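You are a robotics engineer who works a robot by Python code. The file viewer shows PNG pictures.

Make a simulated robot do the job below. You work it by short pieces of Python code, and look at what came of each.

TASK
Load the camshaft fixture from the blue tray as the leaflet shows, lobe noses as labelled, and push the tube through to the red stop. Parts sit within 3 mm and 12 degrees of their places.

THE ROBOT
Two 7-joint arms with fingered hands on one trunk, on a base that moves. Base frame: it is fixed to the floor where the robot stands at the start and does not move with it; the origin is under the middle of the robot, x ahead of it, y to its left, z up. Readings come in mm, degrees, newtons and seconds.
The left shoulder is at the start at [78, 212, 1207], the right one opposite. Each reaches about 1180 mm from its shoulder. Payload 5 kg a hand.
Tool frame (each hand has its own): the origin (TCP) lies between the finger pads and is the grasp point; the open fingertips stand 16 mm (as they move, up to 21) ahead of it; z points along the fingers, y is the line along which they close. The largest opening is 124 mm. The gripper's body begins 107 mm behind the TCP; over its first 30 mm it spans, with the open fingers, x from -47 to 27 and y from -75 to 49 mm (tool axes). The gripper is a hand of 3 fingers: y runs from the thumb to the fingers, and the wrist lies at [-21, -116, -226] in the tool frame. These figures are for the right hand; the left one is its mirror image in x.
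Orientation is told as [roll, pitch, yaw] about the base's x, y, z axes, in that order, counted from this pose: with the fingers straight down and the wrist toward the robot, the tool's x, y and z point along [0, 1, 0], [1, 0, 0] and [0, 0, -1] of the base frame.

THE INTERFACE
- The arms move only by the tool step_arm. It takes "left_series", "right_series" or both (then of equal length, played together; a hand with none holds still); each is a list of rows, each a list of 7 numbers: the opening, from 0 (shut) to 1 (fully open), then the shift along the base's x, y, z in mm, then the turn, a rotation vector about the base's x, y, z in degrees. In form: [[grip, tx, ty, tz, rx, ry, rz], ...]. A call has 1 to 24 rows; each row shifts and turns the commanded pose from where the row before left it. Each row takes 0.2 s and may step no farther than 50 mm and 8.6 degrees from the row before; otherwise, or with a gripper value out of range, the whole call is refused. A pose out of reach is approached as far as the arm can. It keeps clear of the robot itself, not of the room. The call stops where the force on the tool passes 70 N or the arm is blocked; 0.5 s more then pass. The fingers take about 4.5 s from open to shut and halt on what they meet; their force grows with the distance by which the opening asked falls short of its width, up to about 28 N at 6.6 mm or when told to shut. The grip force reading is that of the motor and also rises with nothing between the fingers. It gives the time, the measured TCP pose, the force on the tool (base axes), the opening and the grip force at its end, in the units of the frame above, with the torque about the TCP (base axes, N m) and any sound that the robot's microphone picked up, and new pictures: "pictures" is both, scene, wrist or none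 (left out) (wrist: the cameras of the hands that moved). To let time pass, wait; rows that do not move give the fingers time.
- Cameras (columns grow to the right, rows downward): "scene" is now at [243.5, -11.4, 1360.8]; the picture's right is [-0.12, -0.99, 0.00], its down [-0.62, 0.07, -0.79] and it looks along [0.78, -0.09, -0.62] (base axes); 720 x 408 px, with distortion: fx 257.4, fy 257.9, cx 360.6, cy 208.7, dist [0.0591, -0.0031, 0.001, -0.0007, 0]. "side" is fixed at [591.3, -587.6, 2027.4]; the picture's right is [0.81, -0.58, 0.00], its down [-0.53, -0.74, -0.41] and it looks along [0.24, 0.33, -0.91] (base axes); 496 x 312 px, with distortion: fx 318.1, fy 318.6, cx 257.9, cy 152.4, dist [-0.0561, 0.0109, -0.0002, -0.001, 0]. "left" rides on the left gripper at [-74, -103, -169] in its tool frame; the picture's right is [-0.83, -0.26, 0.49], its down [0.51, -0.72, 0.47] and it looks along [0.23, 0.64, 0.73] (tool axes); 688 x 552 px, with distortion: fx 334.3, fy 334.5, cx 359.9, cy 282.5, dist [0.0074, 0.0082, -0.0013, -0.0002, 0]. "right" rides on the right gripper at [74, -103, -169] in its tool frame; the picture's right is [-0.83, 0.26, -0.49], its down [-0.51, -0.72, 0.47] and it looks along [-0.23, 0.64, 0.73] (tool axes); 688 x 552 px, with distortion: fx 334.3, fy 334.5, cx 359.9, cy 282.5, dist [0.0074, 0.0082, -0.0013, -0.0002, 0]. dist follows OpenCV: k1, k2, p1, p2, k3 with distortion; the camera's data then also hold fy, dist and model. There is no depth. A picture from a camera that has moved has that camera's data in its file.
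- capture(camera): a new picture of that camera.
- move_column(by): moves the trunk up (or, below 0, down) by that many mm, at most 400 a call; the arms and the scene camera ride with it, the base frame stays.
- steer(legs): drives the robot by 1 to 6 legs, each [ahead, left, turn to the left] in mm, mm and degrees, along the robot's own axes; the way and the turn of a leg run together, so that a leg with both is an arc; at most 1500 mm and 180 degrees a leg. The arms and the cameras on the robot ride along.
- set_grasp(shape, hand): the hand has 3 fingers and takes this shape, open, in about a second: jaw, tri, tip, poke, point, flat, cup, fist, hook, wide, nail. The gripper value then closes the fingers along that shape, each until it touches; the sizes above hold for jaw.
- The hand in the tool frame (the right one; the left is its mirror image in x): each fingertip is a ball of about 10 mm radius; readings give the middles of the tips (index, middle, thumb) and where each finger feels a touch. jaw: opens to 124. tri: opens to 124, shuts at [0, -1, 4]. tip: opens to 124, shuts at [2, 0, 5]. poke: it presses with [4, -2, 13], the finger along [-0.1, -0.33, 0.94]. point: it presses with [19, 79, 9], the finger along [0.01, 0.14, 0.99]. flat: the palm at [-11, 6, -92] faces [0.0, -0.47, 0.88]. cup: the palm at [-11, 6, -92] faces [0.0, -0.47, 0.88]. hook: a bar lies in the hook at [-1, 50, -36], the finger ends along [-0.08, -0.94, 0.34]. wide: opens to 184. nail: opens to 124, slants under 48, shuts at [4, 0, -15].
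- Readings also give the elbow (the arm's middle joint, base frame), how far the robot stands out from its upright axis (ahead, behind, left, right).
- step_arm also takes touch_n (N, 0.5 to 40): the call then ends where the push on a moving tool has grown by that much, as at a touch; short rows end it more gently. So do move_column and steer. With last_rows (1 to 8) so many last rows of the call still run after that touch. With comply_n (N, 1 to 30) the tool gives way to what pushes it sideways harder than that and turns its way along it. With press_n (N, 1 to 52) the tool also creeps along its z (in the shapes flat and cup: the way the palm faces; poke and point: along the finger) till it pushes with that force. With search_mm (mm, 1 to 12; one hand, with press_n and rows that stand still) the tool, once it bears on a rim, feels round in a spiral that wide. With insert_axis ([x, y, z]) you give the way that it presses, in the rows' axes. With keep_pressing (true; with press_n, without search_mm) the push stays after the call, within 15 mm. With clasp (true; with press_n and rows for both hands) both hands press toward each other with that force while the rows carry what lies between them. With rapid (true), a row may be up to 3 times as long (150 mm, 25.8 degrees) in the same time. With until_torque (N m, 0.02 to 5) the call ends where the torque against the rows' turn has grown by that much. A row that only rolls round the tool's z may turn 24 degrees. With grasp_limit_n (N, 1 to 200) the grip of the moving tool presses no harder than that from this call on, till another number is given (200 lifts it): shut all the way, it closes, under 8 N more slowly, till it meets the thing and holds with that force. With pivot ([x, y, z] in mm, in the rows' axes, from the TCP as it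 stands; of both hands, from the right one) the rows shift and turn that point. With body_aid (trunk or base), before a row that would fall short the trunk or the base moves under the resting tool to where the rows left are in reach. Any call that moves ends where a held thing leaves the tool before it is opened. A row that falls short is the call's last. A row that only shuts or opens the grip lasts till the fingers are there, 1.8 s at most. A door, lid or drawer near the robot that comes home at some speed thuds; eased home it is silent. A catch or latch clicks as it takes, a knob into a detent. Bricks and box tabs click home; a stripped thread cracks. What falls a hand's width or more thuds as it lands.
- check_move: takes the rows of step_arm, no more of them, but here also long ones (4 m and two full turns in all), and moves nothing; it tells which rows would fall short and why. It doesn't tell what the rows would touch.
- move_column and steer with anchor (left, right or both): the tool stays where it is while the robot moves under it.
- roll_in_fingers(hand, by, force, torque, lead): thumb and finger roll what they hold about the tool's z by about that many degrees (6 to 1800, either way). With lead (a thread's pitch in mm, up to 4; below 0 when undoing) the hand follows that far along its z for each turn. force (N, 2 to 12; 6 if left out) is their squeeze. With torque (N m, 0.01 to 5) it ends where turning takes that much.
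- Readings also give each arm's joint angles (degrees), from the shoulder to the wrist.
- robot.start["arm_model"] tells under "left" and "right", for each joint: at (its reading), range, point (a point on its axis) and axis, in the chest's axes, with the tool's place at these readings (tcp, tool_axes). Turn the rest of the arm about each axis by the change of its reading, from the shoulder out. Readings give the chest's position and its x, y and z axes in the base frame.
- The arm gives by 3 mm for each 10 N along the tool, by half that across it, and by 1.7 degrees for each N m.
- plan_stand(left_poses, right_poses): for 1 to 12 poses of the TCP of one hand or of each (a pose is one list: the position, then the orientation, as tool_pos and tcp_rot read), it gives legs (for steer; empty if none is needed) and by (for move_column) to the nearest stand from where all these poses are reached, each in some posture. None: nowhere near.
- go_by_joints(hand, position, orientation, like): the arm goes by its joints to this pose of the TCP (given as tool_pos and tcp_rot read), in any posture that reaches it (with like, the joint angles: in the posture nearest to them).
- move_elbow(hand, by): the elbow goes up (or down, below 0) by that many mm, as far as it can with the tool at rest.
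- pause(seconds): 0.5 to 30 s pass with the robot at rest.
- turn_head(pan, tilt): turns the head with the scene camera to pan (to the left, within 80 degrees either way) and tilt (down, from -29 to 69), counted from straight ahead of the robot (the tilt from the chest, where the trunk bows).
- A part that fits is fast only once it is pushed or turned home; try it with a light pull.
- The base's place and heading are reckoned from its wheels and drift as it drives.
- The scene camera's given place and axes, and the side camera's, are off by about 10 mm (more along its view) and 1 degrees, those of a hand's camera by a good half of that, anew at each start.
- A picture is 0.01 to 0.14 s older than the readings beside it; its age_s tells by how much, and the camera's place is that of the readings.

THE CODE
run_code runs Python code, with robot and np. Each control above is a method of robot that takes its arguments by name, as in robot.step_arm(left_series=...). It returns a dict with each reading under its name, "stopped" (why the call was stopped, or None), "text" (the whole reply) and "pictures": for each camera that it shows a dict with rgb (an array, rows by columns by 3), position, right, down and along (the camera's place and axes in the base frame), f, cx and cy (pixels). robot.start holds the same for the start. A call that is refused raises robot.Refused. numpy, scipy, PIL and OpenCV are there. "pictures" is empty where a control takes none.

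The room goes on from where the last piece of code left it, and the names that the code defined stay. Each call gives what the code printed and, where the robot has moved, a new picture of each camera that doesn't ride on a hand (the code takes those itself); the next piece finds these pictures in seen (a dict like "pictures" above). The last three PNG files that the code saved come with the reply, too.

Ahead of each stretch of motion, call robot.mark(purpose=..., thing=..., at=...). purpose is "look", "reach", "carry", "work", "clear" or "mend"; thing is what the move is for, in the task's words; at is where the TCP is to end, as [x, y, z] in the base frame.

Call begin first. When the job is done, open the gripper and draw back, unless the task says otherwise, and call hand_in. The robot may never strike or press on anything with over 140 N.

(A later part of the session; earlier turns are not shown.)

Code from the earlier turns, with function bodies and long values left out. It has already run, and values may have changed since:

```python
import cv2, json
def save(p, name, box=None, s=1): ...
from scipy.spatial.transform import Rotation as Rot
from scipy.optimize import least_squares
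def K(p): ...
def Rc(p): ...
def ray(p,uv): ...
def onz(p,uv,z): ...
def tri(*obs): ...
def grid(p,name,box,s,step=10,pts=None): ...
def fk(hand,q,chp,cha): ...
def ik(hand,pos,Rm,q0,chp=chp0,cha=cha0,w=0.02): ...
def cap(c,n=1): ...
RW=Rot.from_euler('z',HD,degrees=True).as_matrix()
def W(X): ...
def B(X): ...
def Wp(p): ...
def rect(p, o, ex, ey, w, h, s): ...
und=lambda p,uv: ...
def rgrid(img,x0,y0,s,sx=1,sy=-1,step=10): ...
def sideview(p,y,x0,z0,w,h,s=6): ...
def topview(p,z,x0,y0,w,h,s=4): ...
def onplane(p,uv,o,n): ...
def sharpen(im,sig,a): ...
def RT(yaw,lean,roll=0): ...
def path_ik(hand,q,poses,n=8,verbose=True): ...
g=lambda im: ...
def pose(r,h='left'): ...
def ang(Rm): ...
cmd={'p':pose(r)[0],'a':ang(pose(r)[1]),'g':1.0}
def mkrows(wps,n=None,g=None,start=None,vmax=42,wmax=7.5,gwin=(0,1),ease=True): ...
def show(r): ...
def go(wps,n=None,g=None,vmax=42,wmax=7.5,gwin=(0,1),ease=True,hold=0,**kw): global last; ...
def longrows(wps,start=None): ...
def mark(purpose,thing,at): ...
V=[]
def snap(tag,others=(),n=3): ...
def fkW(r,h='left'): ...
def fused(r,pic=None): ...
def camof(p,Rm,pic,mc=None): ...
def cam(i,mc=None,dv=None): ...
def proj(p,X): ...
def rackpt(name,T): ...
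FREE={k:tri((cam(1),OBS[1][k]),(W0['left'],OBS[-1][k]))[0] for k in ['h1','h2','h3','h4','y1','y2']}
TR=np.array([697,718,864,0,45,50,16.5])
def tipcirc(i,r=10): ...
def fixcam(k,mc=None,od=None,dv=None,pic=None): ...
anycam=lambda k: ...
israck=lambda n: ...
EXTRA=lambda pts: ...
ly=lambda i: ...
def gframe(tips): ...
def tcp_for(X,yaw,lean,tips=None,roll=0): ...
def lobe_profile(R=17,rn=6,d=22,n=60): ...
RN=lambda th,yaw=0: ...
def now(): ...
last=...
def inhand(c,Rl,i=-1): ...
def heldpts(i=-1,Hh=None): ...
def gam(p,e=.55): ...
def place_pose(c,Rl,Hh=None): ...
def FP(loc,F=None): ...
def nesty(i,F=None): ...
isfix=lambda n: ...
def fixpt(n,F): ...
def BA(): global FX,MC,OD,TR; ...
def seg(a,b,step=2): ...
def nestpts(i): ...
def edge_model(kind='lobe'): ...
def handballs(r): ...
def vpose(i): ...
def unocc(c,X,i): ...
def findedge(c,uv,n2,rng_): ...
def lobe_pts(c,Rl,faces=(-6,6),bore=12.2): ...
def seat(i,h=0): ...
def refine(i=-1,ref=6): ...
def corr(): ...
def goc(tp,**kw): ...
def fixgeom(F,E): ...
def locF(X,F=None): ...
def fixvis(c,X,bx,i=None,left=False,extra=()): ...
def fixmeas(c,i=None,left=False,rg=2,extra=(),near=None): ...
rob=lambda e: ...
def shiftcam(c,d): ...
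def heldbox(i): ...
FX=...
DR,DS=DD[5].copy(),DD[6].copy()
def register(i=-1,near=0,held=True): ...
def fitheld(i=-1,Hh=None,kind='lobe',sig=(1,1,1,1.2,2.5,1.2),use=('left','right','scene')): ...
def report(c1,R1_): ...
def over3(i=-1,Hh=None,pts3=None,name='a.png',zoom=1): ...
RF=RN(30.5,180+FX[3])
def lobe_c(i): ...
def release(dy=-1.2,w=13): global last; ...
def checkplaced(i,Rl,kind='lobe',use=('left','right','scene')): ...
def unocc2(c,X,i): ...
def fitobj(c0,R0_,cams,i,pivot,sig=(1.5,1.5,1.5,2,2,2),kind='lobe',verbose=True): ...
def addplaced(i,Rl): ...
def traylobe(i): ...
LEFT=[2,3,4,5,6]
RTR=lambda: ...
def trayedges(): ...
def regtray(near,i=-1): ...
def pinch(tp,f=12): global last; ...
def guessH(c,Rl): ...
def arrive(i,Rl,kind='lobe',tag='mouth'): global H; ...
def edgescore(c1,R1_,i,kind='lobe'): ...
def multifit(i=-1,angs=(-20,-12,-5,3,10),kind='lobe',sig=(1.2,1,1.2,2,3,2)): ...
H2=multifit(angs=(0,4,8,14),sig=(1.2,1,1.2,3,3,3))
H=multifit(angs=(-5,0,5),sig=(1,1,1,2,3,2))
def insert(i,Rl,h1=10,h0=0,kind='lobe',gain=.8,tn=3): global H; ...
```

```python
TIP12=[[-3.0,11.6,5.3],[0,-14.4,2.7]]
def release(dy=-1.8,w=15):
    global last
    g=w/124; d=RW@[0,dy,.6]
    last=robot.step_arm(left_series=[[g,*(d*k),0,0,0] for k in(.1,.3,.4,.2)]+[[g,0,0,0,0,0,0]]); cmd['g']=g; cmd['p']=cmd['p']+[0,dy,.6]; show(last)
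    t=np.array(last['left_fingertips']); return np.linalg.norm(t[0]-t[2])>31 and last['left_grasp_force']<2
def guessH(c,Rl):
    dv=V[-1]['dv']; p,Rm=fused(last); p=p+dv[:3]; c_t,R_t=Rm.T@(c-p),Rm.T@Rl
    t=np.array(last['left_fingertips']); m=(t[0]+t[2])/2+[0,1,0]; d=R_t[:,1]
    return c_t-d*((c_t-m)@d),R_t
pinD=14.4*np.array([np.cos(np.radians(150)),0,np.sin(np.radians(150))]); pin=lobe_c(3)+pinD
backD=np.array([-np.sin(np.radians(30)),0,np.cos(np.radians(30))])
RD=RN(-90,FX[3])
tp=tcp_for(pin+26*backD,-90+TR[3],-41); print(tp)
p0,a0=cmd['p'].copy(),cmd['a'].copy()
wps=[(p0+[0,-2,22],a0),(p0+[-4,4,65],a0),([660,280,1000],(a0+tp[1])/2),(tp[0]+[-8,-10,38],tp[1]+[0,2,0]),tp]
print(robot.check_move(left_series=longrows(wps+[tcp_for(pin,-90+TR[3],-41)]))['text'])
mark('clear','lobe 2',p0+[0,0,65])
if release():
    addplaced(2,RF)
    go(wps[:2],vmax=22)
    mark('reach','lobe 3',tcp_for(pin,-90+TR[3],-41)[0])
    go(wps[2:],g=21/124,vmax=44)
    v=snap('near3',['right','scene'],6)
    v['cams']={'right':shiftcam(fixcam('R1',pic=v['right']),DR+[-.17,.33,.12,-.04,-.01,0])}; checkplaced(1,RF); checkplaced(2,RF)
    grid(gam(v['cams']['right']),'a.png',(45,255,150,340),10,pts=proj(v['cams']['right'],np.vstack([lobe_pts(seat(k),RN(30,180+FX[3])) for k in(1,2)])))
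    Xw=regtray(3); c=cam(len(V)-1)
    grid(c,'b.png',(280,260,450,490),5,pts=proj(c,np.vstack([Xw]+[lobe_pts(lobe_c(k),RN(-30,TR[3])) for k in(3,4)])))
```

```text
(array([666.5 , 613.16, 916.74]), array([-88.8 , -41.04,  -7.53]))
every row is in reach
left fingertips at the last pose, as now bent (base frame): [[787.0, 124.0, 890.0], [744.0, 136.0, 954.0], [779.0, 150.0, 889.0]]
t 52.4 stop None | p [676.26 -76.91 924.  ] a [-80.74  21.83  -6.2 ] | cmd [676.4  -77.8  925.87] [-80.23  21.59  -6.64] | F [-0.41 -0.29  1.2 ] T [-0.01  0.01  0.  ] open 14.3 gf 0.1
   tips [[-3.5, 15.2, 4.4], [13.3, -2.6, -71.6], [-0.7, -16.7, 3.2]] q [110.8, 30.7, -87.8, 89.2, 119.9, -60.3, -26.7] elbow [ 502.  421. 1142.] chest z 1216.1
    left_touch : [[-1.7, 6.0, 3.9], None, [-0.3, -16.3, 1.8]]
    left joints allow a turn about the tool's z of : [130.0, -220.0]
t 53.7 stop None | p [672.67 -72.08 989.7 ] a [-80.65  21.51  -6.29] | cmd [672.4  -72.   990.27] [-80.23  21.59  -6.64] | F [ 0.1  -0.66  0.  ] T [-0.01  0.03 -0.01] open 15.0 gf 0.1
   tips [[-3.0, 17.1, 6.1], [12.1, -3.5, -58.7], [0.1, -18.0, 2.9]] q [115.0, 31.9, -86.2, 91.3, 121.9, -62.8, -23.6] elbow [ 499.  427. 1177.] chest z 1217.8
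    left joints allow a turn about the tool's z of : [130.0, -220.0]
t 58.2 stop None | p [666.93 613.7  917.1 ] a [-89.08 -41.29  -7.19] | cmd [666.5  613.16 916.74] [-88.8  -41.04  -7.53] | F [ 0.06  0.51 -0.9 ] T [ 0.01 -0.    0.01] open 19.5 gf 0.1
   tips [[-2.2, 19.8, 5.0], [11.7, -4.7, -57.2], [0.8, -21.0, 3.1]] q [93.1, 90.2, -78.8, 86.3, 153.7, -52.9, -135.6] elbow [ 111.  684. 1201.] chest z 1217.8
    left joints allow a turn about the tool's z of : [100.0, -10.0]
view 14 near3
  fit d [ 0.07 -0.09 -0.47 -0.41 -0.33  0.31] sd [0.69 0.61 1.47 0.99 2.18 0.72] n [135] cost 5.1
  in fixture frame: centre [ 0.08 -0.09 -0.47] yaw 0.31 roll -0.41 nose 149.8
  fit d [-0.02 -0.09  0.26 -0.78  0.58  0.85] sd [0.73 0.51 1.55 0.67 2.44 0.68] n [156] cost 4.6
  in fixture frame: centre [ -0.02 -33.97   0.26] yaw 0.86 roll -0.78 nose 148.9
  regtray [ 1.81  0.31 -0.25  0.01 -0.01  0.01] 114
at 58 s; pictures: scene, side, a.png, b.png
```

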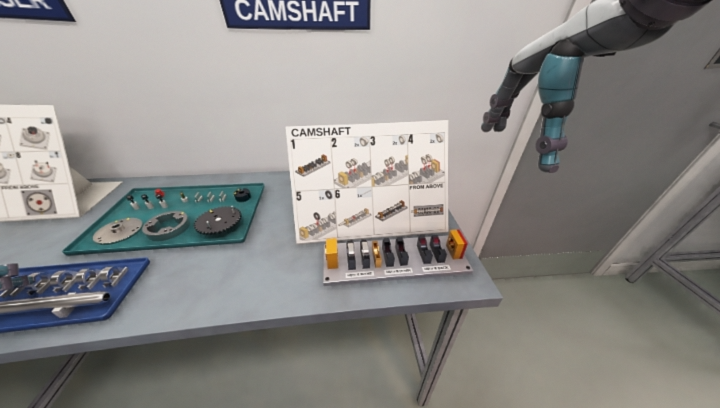

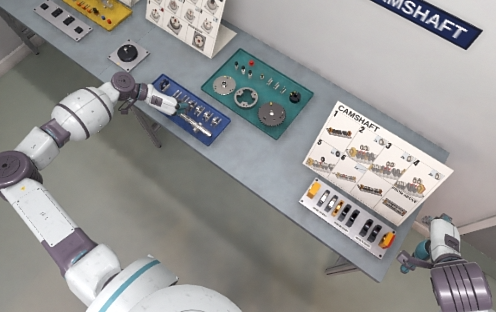

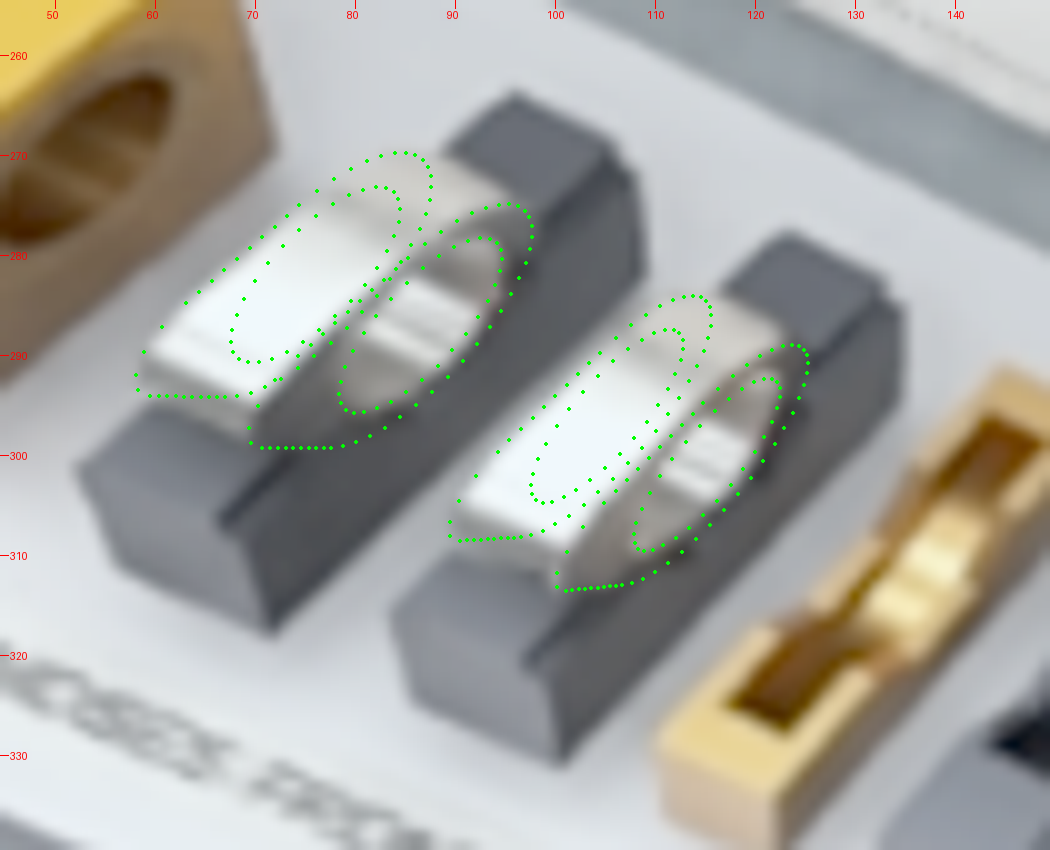

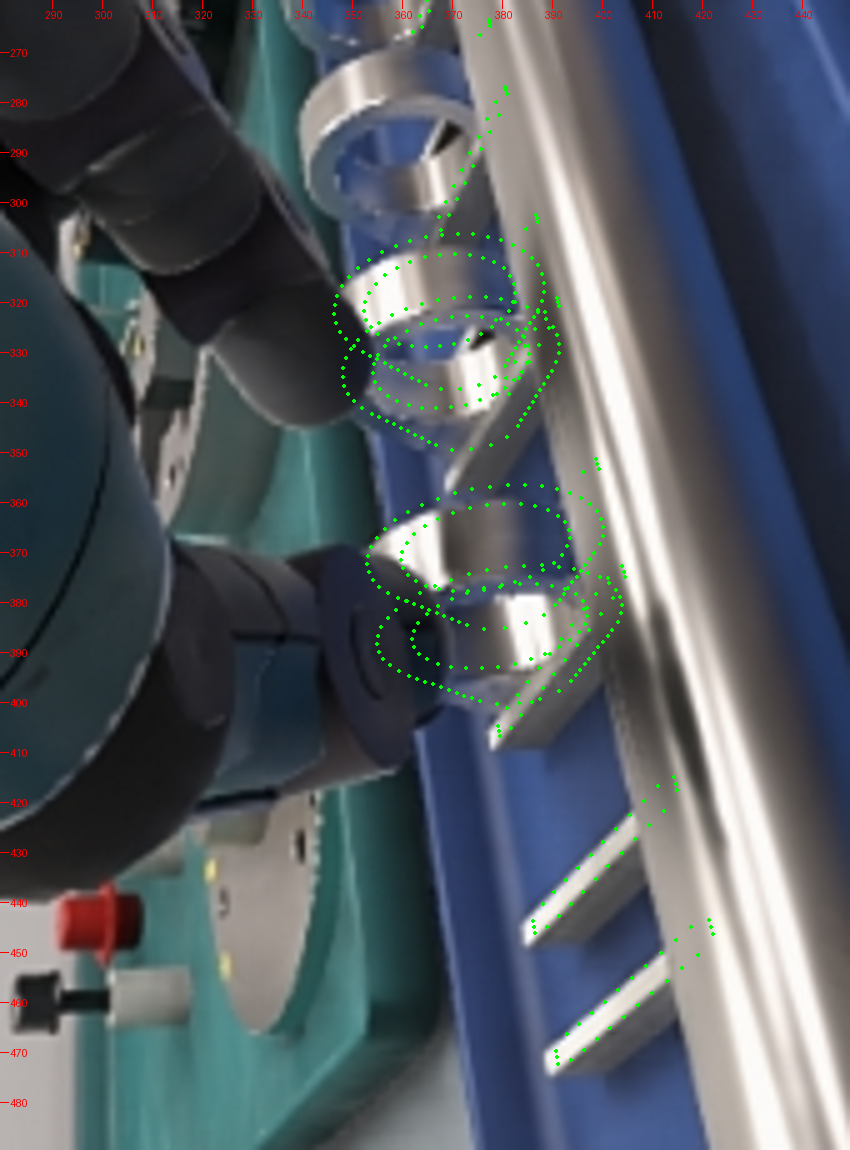

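```python
V[14]['dv']=np.zeros(6); c=cam(14)
names=[f'{i}{s_}f' for i in range(1,7) for s_ in 'LR']; pp=proj(c,[rackpt(n,TR) for n in names]+[FREE[k] for k in('y1','y2','ry','ra','rb','sc','pin','snl','sfl','btnl','btfl','leaf bl','leaf tl')])
print(dict(zip(names+['y1','y2','ry','ra','rb','sc','pin','snl','sfl','btnl','btfl','leaf bl','leaf tl'],pp.round(1).tolist())))
grid(c,'a.png',(300,340,460,552),6); grid(c,'b.png',(200,20,400,330),4); save(c,'c.png',s=1.6)
```

```text
{'1Lf': [405.4, 558.9], '1Rf': [399.3, 523.8], '2Lf': [390.3, 472.4], '2Rf': [385.7, 446.4], '3Lf': [378.9, 407.2], '3Rf': [375.4, 387.0], '4Lf': [370.0, 356.1], '4Rf': [367.1, 339.9], '5Lf': [362.8, 314.8], '5Rf': [360.4, 301.5], '6Lf': [356.8, 280.7], '6Rf': [354.9, 269.6], 'y1': [325.2, 452.7], 'y2': [322.2, 433.6], 'ry': [307.8, 328.5], 'ra': [295.5, 309.6], 'rb': [297.0, 306.5], 'sc': [310.1, 260.7], 'pin': [291.9, 250.7], 'snl': [337.3, 54.1], 'sfl': [324.2, 112.7], 'btnl': [305.3, 61.8], 'btfl': [300.3, 90.2], 'leaf bl': [328.5, 146.2], 'leaf tl': [180.8, 186.7]}
at 58 s; pictures: a.png, b.png, c.png
```

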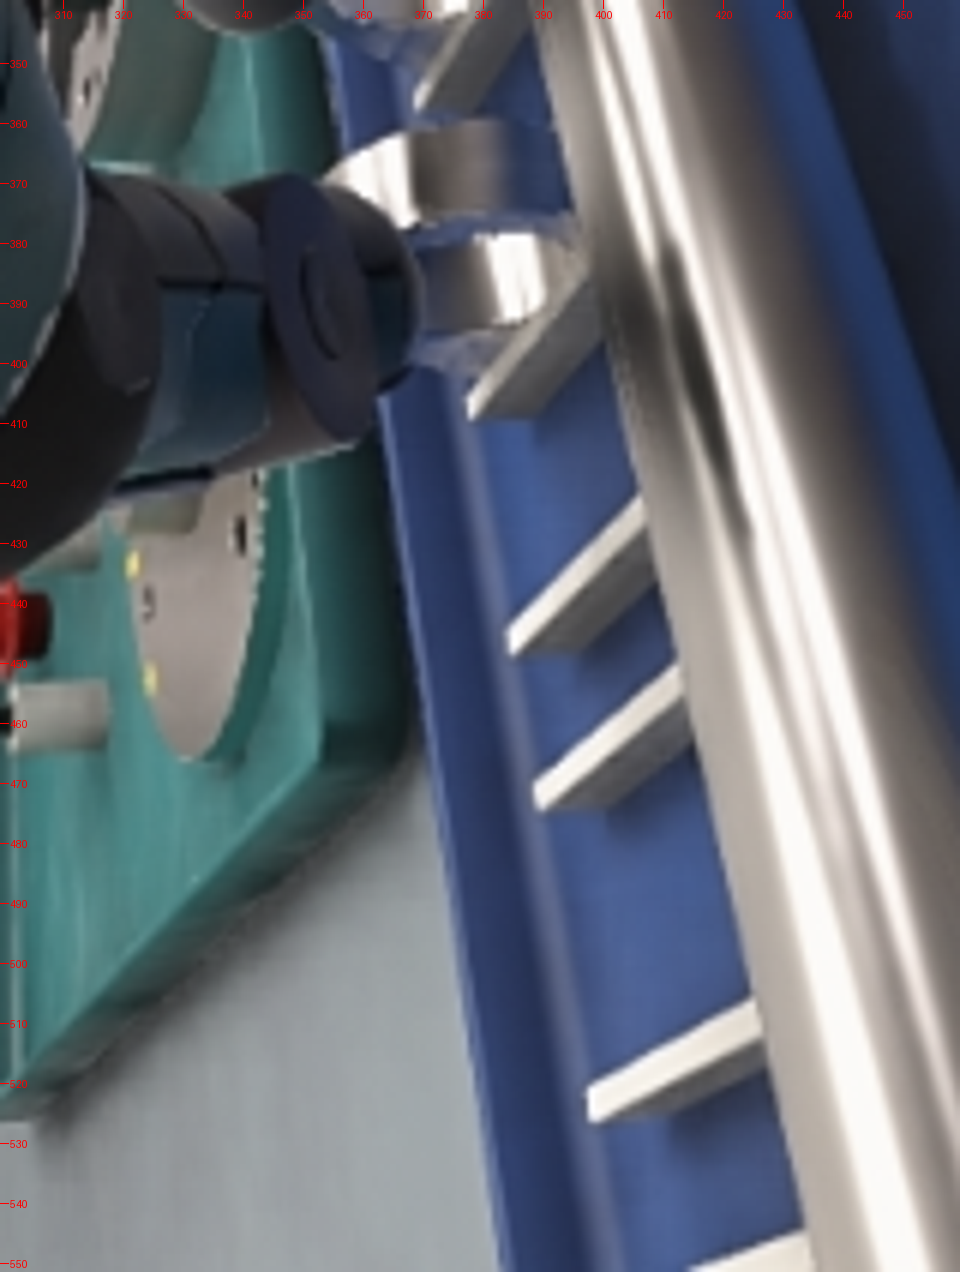

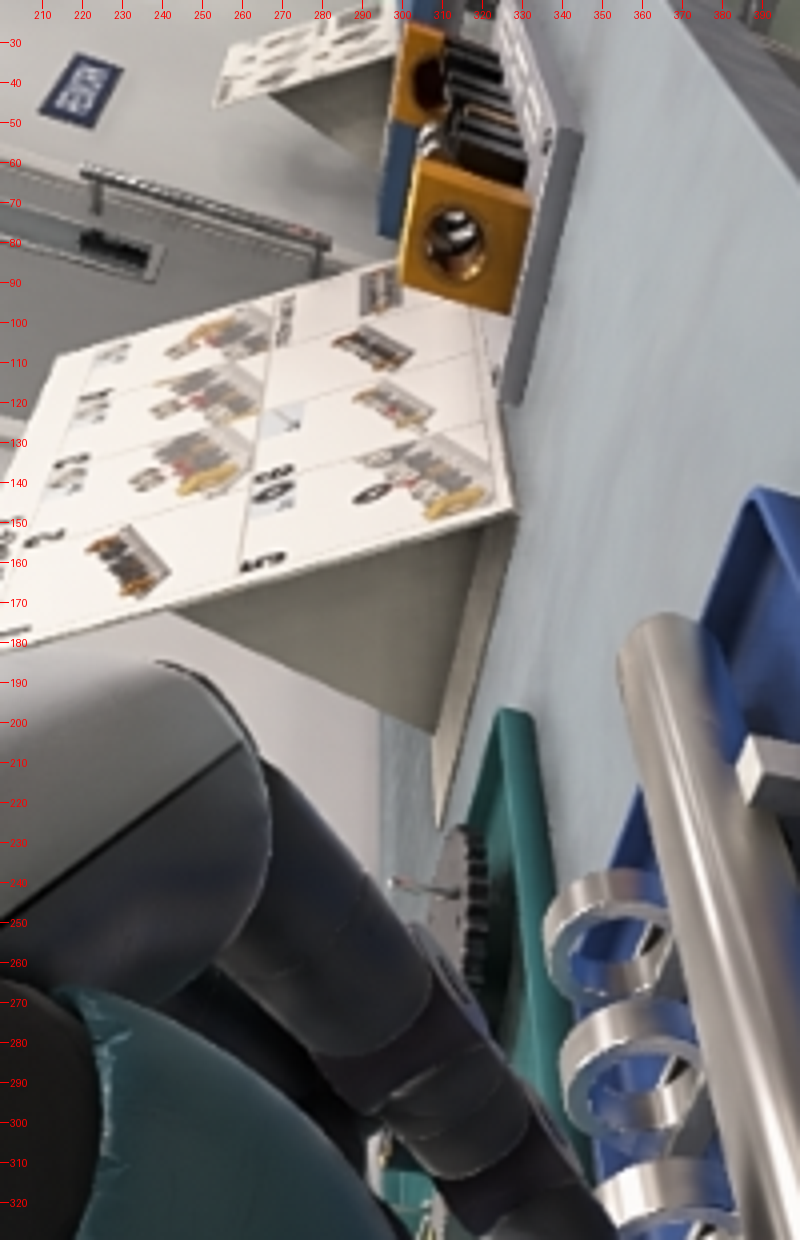

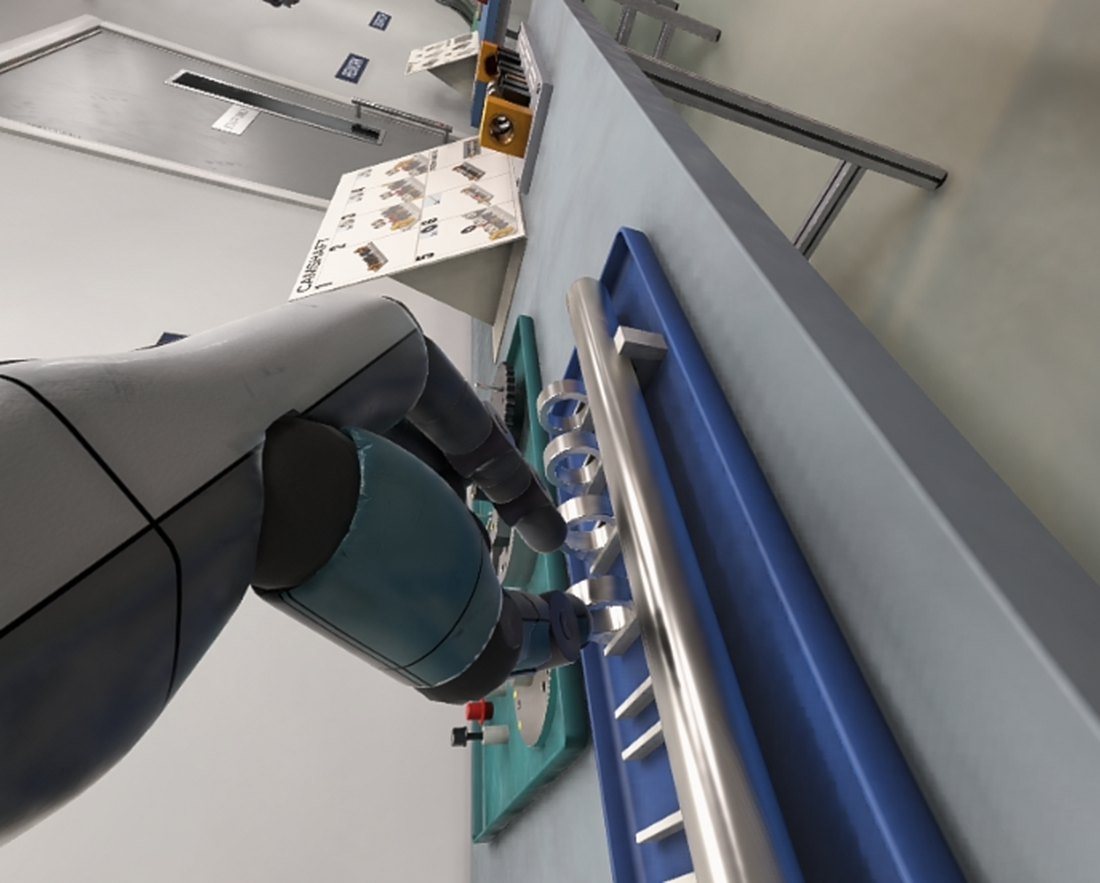

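```python
o14={'1Rf':(397.7,523.8),'2Lf':(388.9,472.4),'2Rf':(384.3,446.8),'3Lf':(377.7,407.8),'4Lf':(368.7,356.7),'y1':(324.5,452.5),'y2':(321.5,433.3),'btnl':(304.2,62.8),'btfl':(299,90.8),'leaf bl':(327.7,147.3)}
def regpts(i,o):
    XX=np.array([rackpt(n,TR) if israck(n) else FREE[n] for n in o]);UU=np.array(list(o.values()))
    s=least_squares(lambda d:np.r_[d/[.8,.8,.8,.12,.12,.12],((proj(cam(i,dv=d),XX)-UU)/.35).ravel()],np.zeros(6)); V[i]['dv']=s.x; print(s.x,(s.fun[6:]*.35).std())
regpts(14,o14); c=cam(14)
def sv(c,y,i):
    im=sideview(c,y,665,908,65,50,6.5); L_=lobe_pts(lobe_c(i),RN(-30,TR[3]),faces=(0,))
    for x,_,z in L_: cv2.circle(im,(int((x-665)*6.5),int((908-z)*6.5)),1,(0,255,0),-1)
    return im
ims=[sv(c,lobe_c(i)[1]+6,i) for i in(3,4,5)]+[sv(cam(1),lobe_c(i)[1]-6,i) for i in(3,4)]+[sv(cam(10),lobe_c(3)[1]-6,3)]
save(np.vstack([np.hstack(ims[:3]),np.hstack(ims[3:])]),'a.png')
grid(gam(c,.7),'b.png',(320,225,420,420),6,pts=proj(c,np.vstack([lobe_pts(lobe_c(k),RN(-30,TR[3])) for k in(3,4,5,6)])))
```

```text
[-1.49  0.3  -0.48  0.1  -0.01 -0.03] 0.2179282851273319
at 58 s; pictures: a.png, b.png
```

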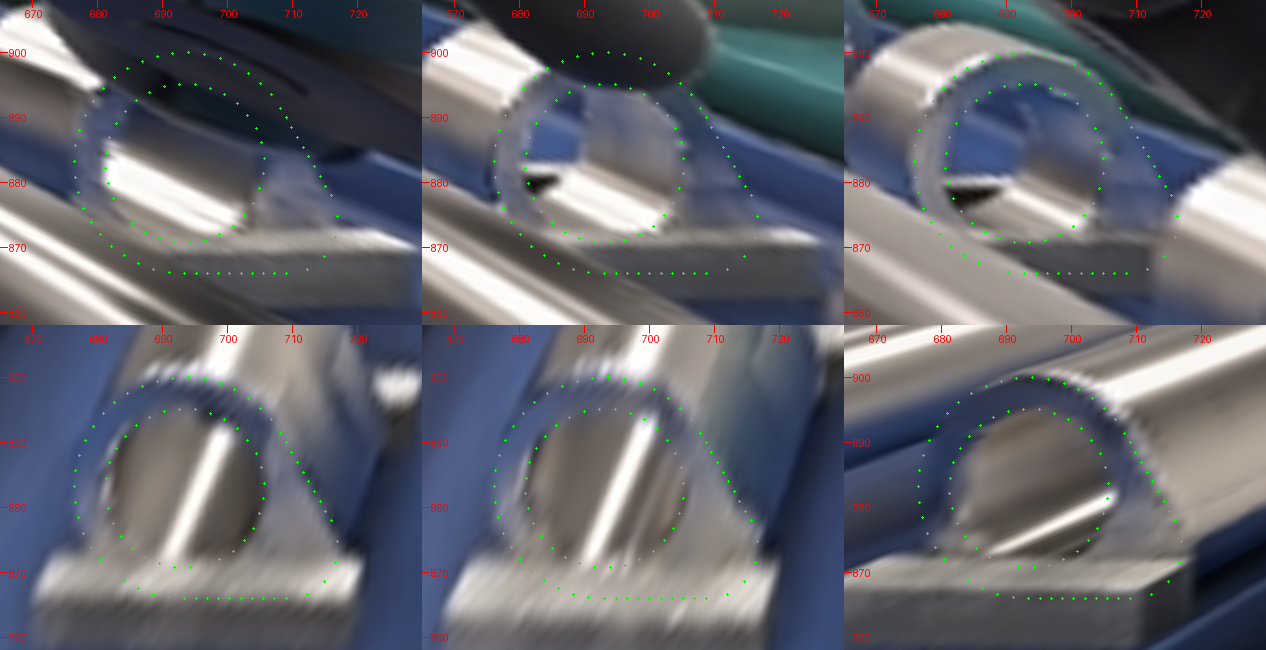

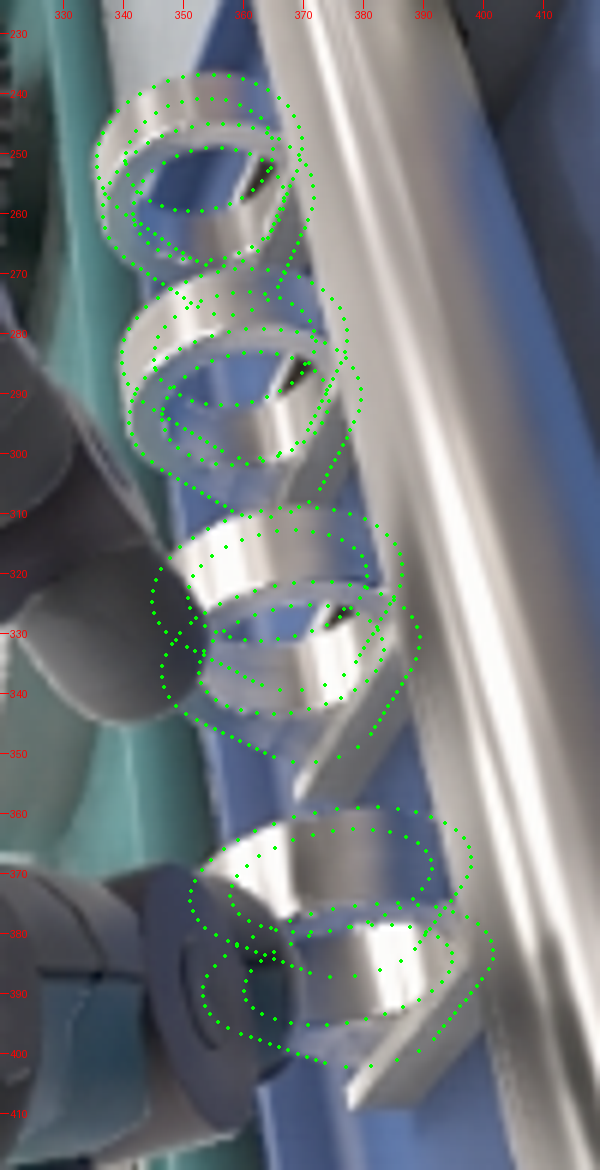

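```python
def carry(i,Rl,h,name,off=(.5,-.3,-.5)):
    global H
    tp=place_pose(seat(i,h),Rl); tp=(tp[0]+off,tp[1]); mark('carry',name,tp[0]-[0,0,h])
    p0,a0=cmd['p'].copy(),cmd['a'].copy()
    wps=[(p0+[0,0,14],a0),(p0+[0,-6,60],a0),([668,(p0[1]+tp[0][1])/2,1015],(a0+tp[1])/2),(tp[0]+[0,14,52],tp[1]),(tp[0]+[0,0,14],tp[1]),tp]
    t=robot.check_move(left_series=longrows(wps))['text']; print(t.split('\n')[0],tp)
    if not t.startswith('every row'): print(t); return False
    go(wps,vmax=44); return not last['stopped']
print(robot.check_move(left_series=longrows([([668,250,1010],(-86,-10,-6)),([675,-134,925],(-82,20,-6)),([675,-168,925],(-82,20,-6))]))['text'])
ok=pinch(tcp_for(pin+[.4,0,0],-90+TR[3],-41))
if ok:
    H=guessH(lobe_c(3)+[.4,0,0],RN(-30,TR[3])); print(H); LEFT.remove(3)
    print([(np.array(t)-H[0])@H[1] for t in last['left_touch'] if t])
    v=snap('grip3'); grid(gam(v['left'],.7),'b.png',(300,310,410,420),7,pts=proj(cam(len(V)-1),heldpts()))
```

```text
every row is in reach
left fingertips at the last pose, as now bent (base frame): [[1022.0, -629.0, 921.0], [1042.0, -589.0, 973.0], [1008.0, -590.0, 920.0]]
t 59.7 stop None | p [681.52 613.01 894.3 ] a [-88.3  -40.78  -7.19] | cmd [681.01 612.98 894.59] [-88.39 -40.76  -7.86] | F [-0.79 -0.48 -1.1 ] T [-0.02  0.02 -0.01] open 19.5 gf 0.1
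   tips [[-2.2, 19.8, 5.0], [11.7, -4.7, -57.2], [0.8, -21.0, 3.1]] q [91.9, 87.7, -79.1, 83.6, 154.4, -52.4, -136.6] elbow [ 128.  683. 1188.] chest z 1217.8
    left joints allow a turn about the tool's z of : [100.0, -10.0]
t 61.0 stop None | p [681.24 612.78 894.5 ] a [-88.43 -40.77  -7.68] | cmd [681.01 612.98 894.59] [-88.39 -40.76  -7.86] | F [ 0.91  0.55 -0.5 ] T [-0.04 -0.04  0.03] open 7.6 gf 12.0
   tips [[-3.2, 10.9, 5.8], [12.0, -5.5, -62.6], [0.7, -16.6, 2.8]] q [91.8, 87.6, -79.1, 83.4, 155.0, -52.6, -136.7] elbow [ 127.  682. 1185.] chest z 1217.8
    left_mean force : [0.03, -0.08, 0.25]
    left_touch : [[-1.8, 3.5, 5.0], None, [-1.7, -8.1, 4.2]]
    right_mean force : [0.02, -0.17, 0.17]
    left joints allow a turn about the tool's z of : [100.0, -10.0]
(array([ 3.54, -2.55, 17.31]), array([[ 0.33,  0.12,  0.93],
       [-0.05, -0.99,  0.15],
       [ 0.94, -0.1 , -0.32]]))
[array([-13.68,  -5.42,  -0.12]), array([-13.8 ,   6.13,  -1.46])]
view 15 grip3
at 61 s; pictures: scene, side, b.png
```

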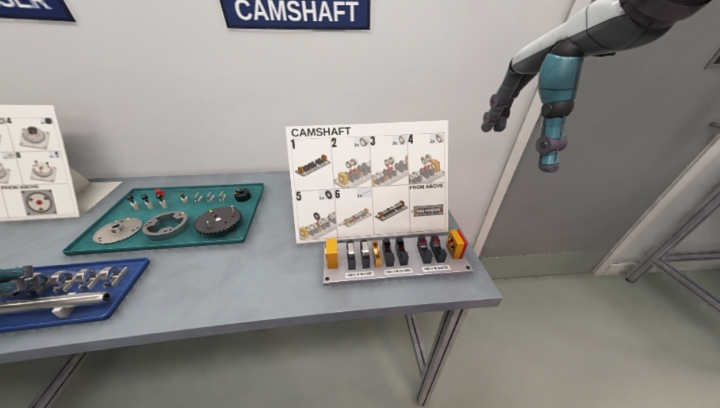

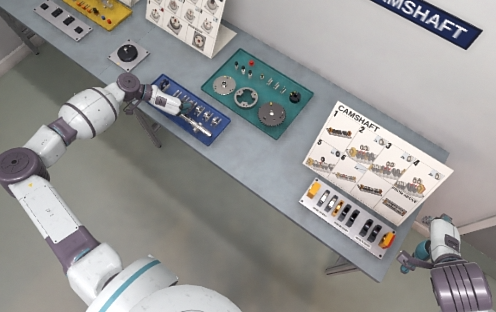

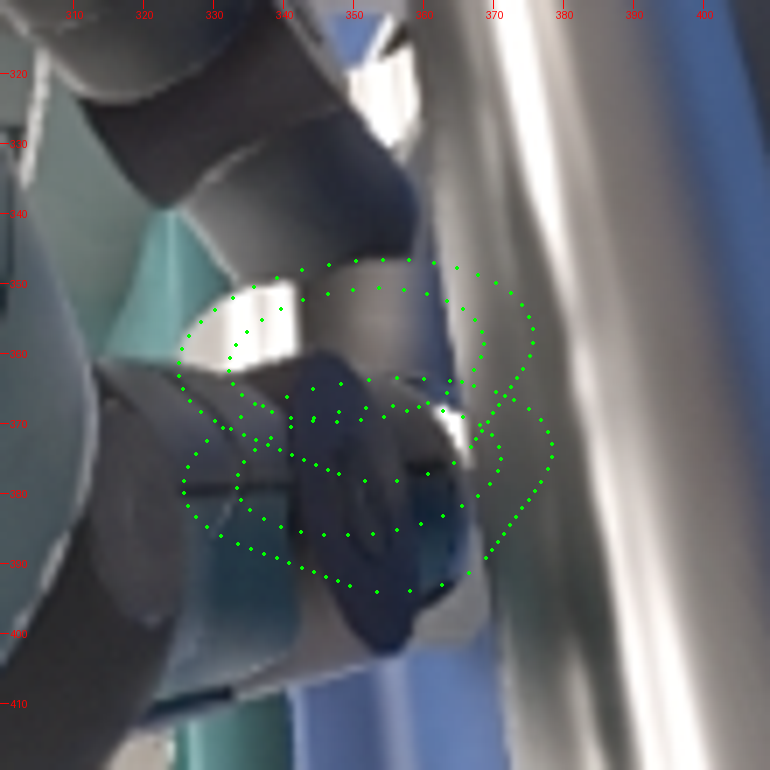

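```python
if carry(3,RD,24,'lobe 3'):
    snap('mouth3',['scene','right'],8); register(near=nesty(3)); H=multifit(angs=(-10,-5,0,5,10),sig=(1.2,1,1.2,2.5,3,2.5)); print(nesty(3)); over3(pts3=np.vstack([heldpts(),nestpts(3)]))
```

```text
every row is in reach (array([ 679.16, -135.55,  946.85]), array([-81.61,  18.93,  -5.75]))
t 66.3 stop None | p [ 678.73 -134.31  947.5 ] a [-81.98  18.91  -5.74] | cmd [ 679.16 -135.55  946.85] [-81.61  18.93  -5.75] | F [ 0.06  0.51 -0.4 ] T [-0.02 -0.02  0.01] open 8.4 gf 12.0
   tips [[-3.2, 10.9, 5.8], [12.2, -2.3, -70.9], [-0.2, -14.7, 2.7]] q [113.1, 25.2, -88.3, 87.8, 117.9, -58.1, -24.0] elbow [ 521.  376. 1158.] chest z 1218.1
    left_touch : [[-1.8, 4.3, 4.6], None, [-0.2, -7.4, 4.8]]
    left joints allow a turn about the tool's z of : [130.0, -220.0]
view 16 mouth3
  reg left [ 0.74  0.25  0.61 -0.1  -0.03  0.02] 518
  reg right [-0.19  0.27  0.17 -0.02 -0.   -0.01] 761
  reg scene [ 0.02 -0.01  0.03 -0.01  0.   -0.  ] 795
  fit d [ 0.31  0.54 -0.83 -1.56  0.93 -2.26] sd [0.6  0.19 0.37 0.62 2.22 0.6 ] n [39, 97, 63] cost 17.1
  in fixture frame: centre [  3.43 -90.36  23.03] yaw -2.66 roll -1.87 nose -81.0
-10 [24.01 41.52 14.67] 80.2 pinch in lobe [-14.92  -0.58  -0.72]
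  fit d [-1.65  0.21  0.54 -0.23  3.94 -1.1 ] sd [0.33 0.19 0.33 0.36 1.1  0.57] n [106, 131, 116] cost 32.8
  in fixture frame: centre [ -0.46 -90.3   24.14] yaw -1.48 roll -0.61 nose -88.9
-5 [82.06 48.71 20.  ] 150.8 pinch in lobe [-13.5   -0.15   1.07]
  fit d [-1.34  0.22  0.6  -0.6   0.   -1.08] sd [0.34 0.2  0.33 0.36 1.11 0.56] n [107, 126, 115] cost 30.6
  in fixture frame: centre [ -0.42 -90.34  24.19] yaw -1.49 roll -0.88 nose -90.0
0 [82.08 48.78 20.24] 151.1 pinch in lobe [-13.47  -0.17   0.77]
  fit d [-0.92  0.23  0.7  -0.95 -3.5  -0.94] sd [0.35 0.2  0.33 0.36 1.15 0.56] n [105, 131, 114] cost 32.5
  in fixture frame: centre [ -0.36 -90.39  24.27] yaw -1.39 roll -1.15 nose -91.5
5 [77.81 50.09 20.62] 148.5 pinch in lobe [-13.4   -0.18   0.37]
  fit d [-0.29  0.24  0.74 -1.42 -6.15 -0.75] sd [0.37 0.2  0.32 0.37 1.22 0.56] n [106, 138, 115] cost 36.3
  in fixture frame: centre [ -0.32 -90.46  24.32] yaw -1.27 roll -1.56 nose -93.9
10 [74.35 49.75 21.63] 145.7 pinch in lobe [-13.35  -0.21  -0.23]
-90.78979405400904
at 66 s; pictures: scene, side, a.png
```

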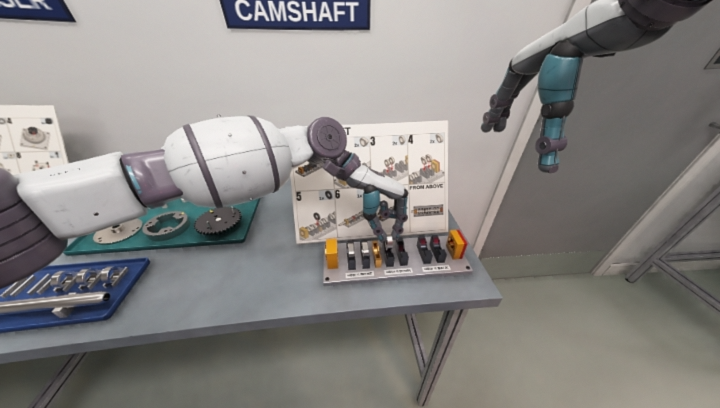

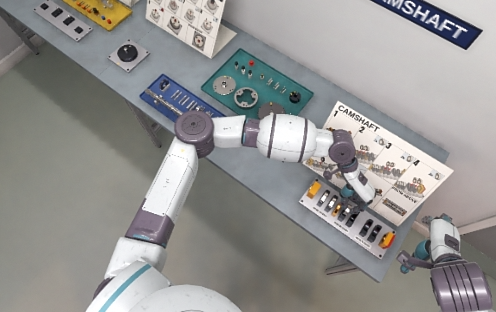

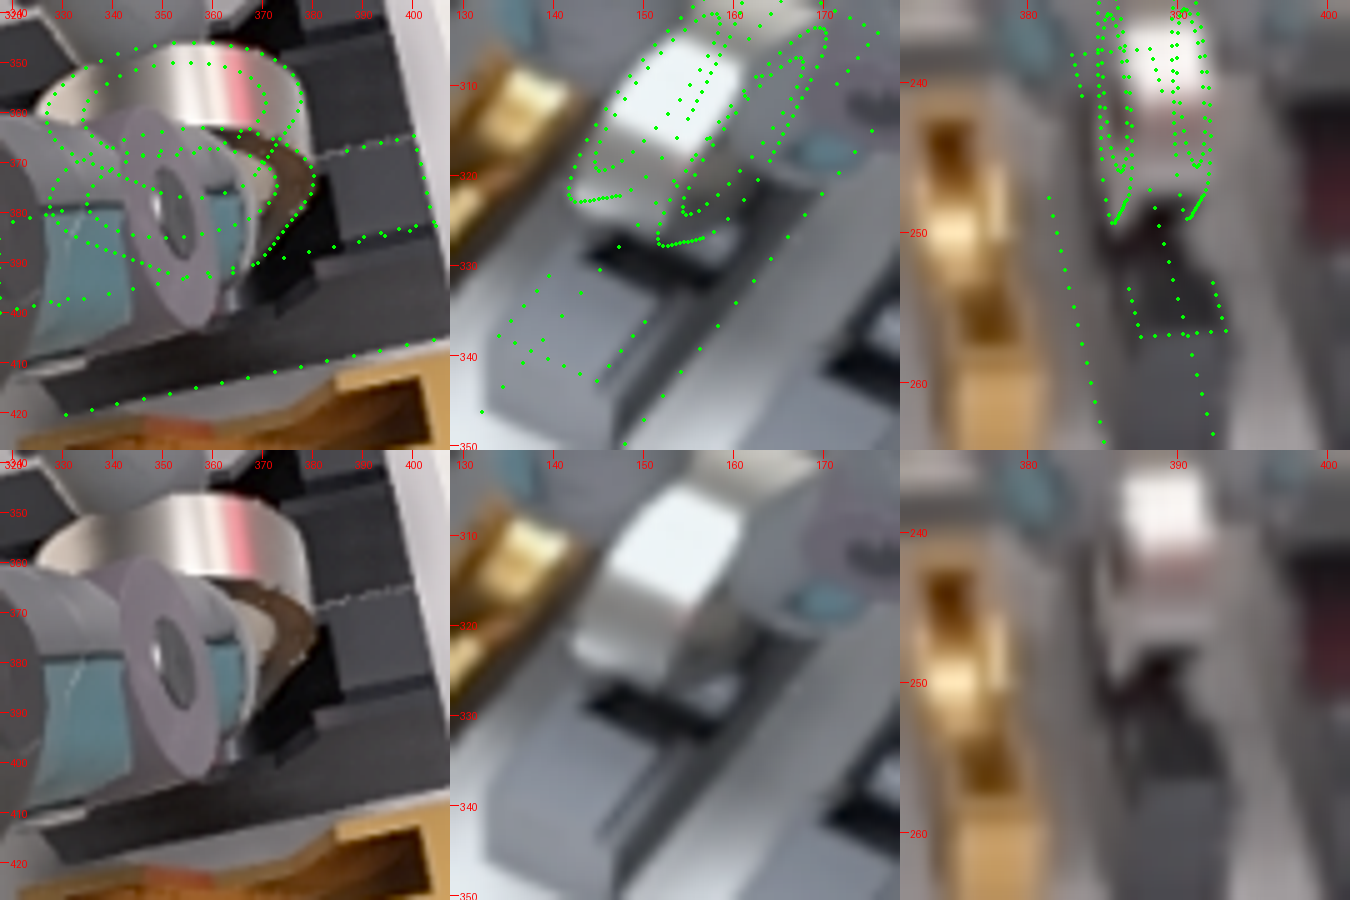

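```python
insert(3,RD,h1=18)
```

```text
t 69.0 stop None | p [ 679.87 -134.37  922.8 ] a [-80.92  18.75  -5.16] | cmd [ 679.61 -136.13  922.65] [-80.35  18.81  -5.45] | F [-0.91 -0.23  0.7 ] T [ 0.    0.   -0.03] open 8.0 gf 12.2
   tips [[-3.2, 10.9, 5.8], [12.2, -2.3, -70.9], [-0.2, -14.7, 2.7]] q [111.9, 25.1, -89.1, 87.7, 115.7, -56.9, -23.1] elbow [ 520.  376. 1149.] chest z 1218.1
    left_mean force : [-1.16, -0.71, 0.53]
    left_touch : [[-2.2, 4.0, 4.4], None, [-1.3, -7.8, 4.2]]
    right_mean force : [-0.07, -0.02, -0.13]
    left joints allow a turn about the tool's z of : [140.0, -210.0]
view 17 in3
  reg left [-1.   -0.13  0.08 -0.05  0.02 -0.05] 487
  reg right [-0.22  0.25  0.12 -0.03  0.01 -0.02] 747
  reg scene [ 0.02 -0.05  0.05 -0.01  0.   -0.01] 769
  fit d [ 0.16 -0.28  0.67 -0.93 -0.13  0.08] sd [0.52 0.2  0.34 0.74 2.16 0.52] n [63, 95, 67] cost 18.3
  in fixture frame: centre [ -0.35 -90.86   0.56] yaw -0.4 roll -0.83 nose -89.7
  nest y -90.79
at 69 s; pictures: scene, side, a.png
```

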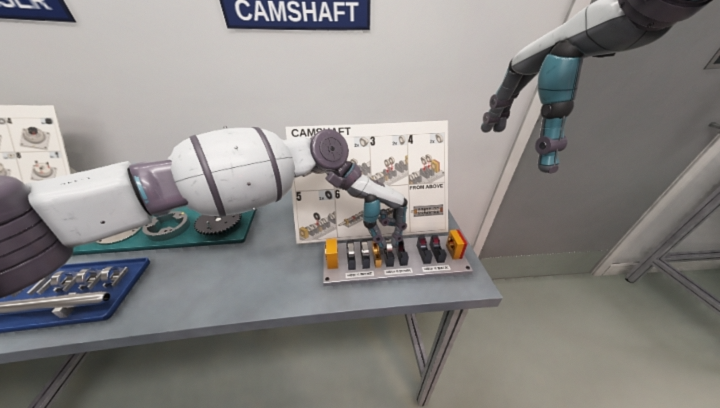

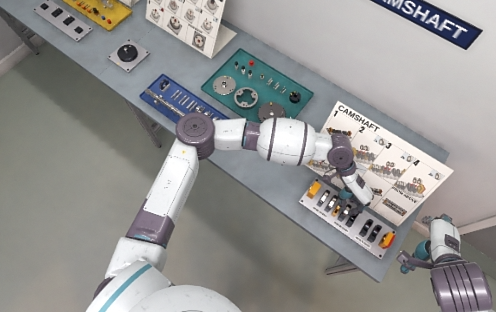

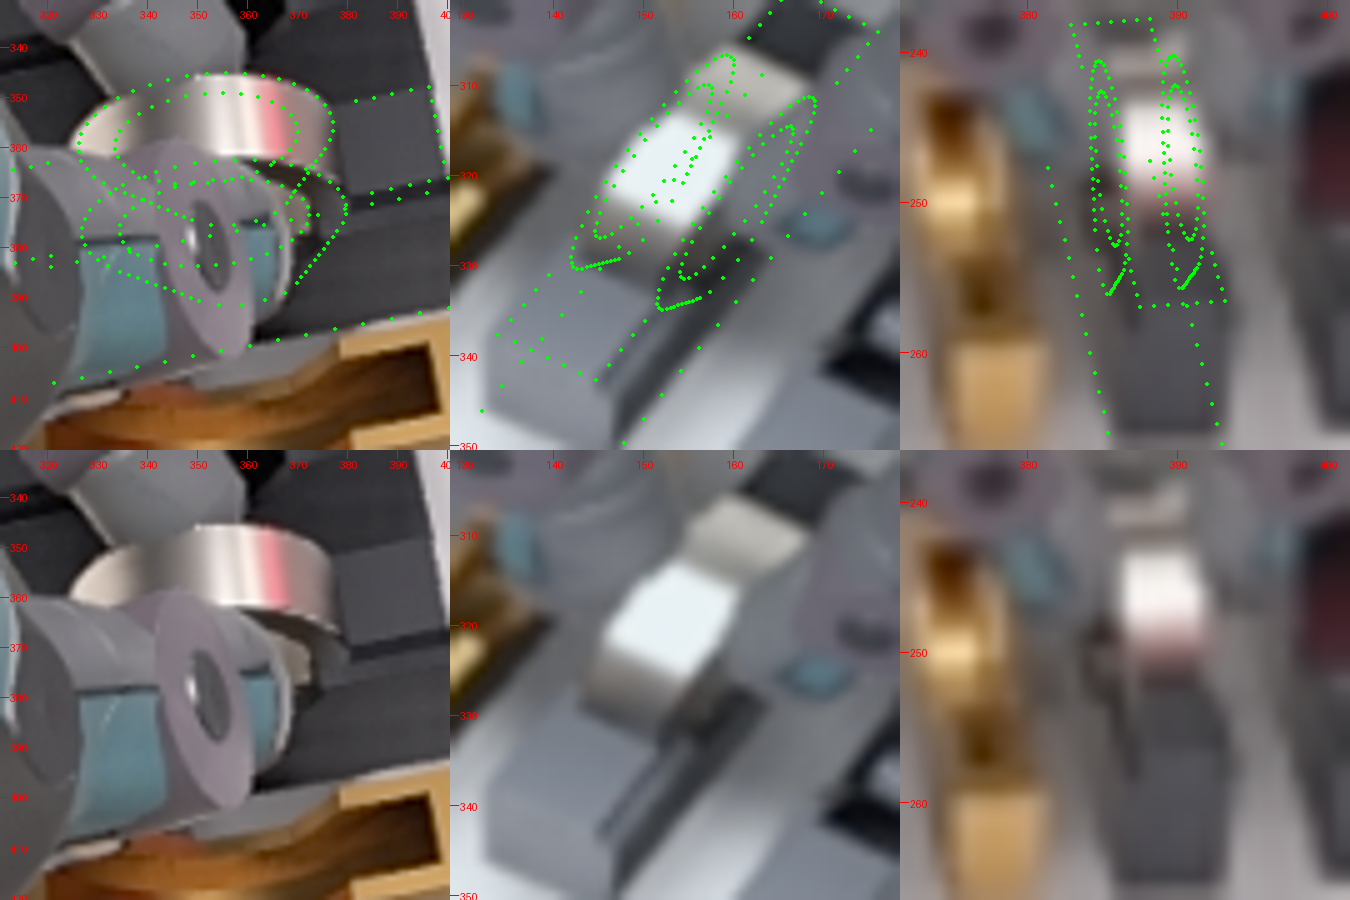

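```python
_te=trayedges
def trayedges():
    X,T,bx=_te(); return X,T,np.vstack([bx,[-80,-260,5,-53,120,29],[-76,-260,5,-58,120,34]])
def rightcheck(items,name='a.png'):
    v=V[-1]; v['cams']={'right':shiftcam(fixcam('R1',pic=v['right']),DR+[-.17,.3,.12,-.035,0,-.01]),'scene':shiftcam(fixcam('S1',pic=v['scene']),DS)}
    for i,Rl in items: checkplaced(i,Rl); print('   nest y',round(nesty(i),2))
    uv=proj(v['cams']['right'],np.vstack([lobe_pts(seat(i),Rl) for i,Rl in items])); a=(uv.min(0)-14).astype(int); b=(uv.max(0)+14).astype(int)
    grid(gam(v['cams']['right']),name,(a[0],a[1],b[0],b[1]),900/max(b-a),pts=uv)
def goto_next(prev,Rprev,k,pin,lean,bk,dy):
    tp=tcp_for(pin+26*bk,-90+TR[3],lean); p0,a0=cmd['p'].copy(),cmd['a'].copy()
    wps=[(p0+[0,dy,22],a0),(p0+[-4,4,65],a0),([660,(p0[1]+tp[0][1])/2,1000],(a0+tp[1])/2),(tp[0]+bk*10+[0,-10,30],tp[1]),tp]
    t=robot.check_move(left_series=longrows(wps+[tcp_for(pin,-90+TR[3],lean)]))['text']; print(t.split('\n')[0])
    if not t.startswith('every row'): print(t); return False
    mark('clear',f'lobe {prev}',p0+[0,0,65])
    if not release(dy): return False
    addplaced(prev,Rprev); go(wps[:2],vmax=22)
    if last['stopped']: return False
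    mark('reach',f'lobe {k}',tcp_for(pin,-90+TR[3],lean)[0]); go(wps[2:],g=21/124,vmax=44)
    snap(f'near{k}',['right','scene'],6); return True
pin=lobe_c(4)+pinD*14.8/14.4
if goto_next(3,RD,4,pin,-41,backD,-.3):
    rightcheck([(3,RD)])
    Xw=regtray(4); c=cam(len(V)-1)
    grid(gam(c,.7),'b.png',(300,260,450,490),5,pts=proj(c,np.vstack([Xw]+[lobe_pts(lobe_c(k),RN(-30,TR[3])) for k in(4,5)])))
```

```text
every row is in reach
t 71.0 stop None | p [ 680.19 -134.36  922.6 ] a [-80.92  18.75  -5.16] | cmd [ 679.61 -136.43  923.25] [-80.35  18.81  -5.45] | F [ 0.32  0.   -0.3 ] T [ 0.04  0.01 -0.02] open 14.8 gf 0.1
   tips [[-1.9, 16.8, 6.1], [13.2, -5.3, -58.0], [0.2, -18.4, 3.1]] q [111.9, 25.0, -89.1, 87.7, 115.7, -56.9, -23.1] elbow [ 520.  376. 1149.] chest z 1218.1
    left joints allow a turn about the tool's z of : [140.0, -210.0]
t 72.3 stop None | p [ 675.56 -133.09  987.1 ] a [-80.92  18.75  -5.16] | cmd [ 675.61 -132.13  987.65] [-80.35  18.81  -5.45] | F [-0.98 -0.11  0.6 ] T [-0.01  0.01 -0.02] open 14.8 gf 0.2
   tips [[-1.9, 16.8, 6.1], [12.8, -4.1, -56.2], [0.2, -18.4, 3.1]] q [116.4, 25.9, -87.9, 89.6, 118.2, -59.3, -20.2] elbow [ 525.  381. 1184.] chest z 1217.6
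    left joints allow a turn about the tool's z of : [130.0, -210.0]
t 76.8 stop None | p [665.84 569.41 915.3 ] a [-88.69 -41.13  -7.14] | cmd [665.84 569.21 916.94] [-88.8  -41.04  -7.53] | F [-0.19  0.38  1.1 ] T [ 0.03 -0.01 -0.01] open 19.3 gf 0.0
   tips [[-1.7, 18.9, 5.1], [12.8, -4.1, -56.2], [0.5, -20.7, 3.2]] q [94.1, 90.9, -79.9, 92.7, 151.8, -47.6, -132.0] elbow [ 107.  686. 1199.] chest z 1215.8
    left joints allow a turn about the tool's z of : [110.0, -10.0]
view 18 near4
  fit d [-0.46 -0.02  0.09 -0.37  0.03 -0.31] sd [0.81 0.28 1.09 0.79 6.   0.9 ] n [119, 106] cost 10.6
  in fixture frame: centre [ -0.46 -90.81   0.09] yaw -0.31 roll -0.37 nose -90.0
   nest y -90.79
  regtray [-0.82 -0.18 -0.88 -0.02  0.02  0.  ] 20
at 77 s; pictures: scene, side, a.png, b.png
```

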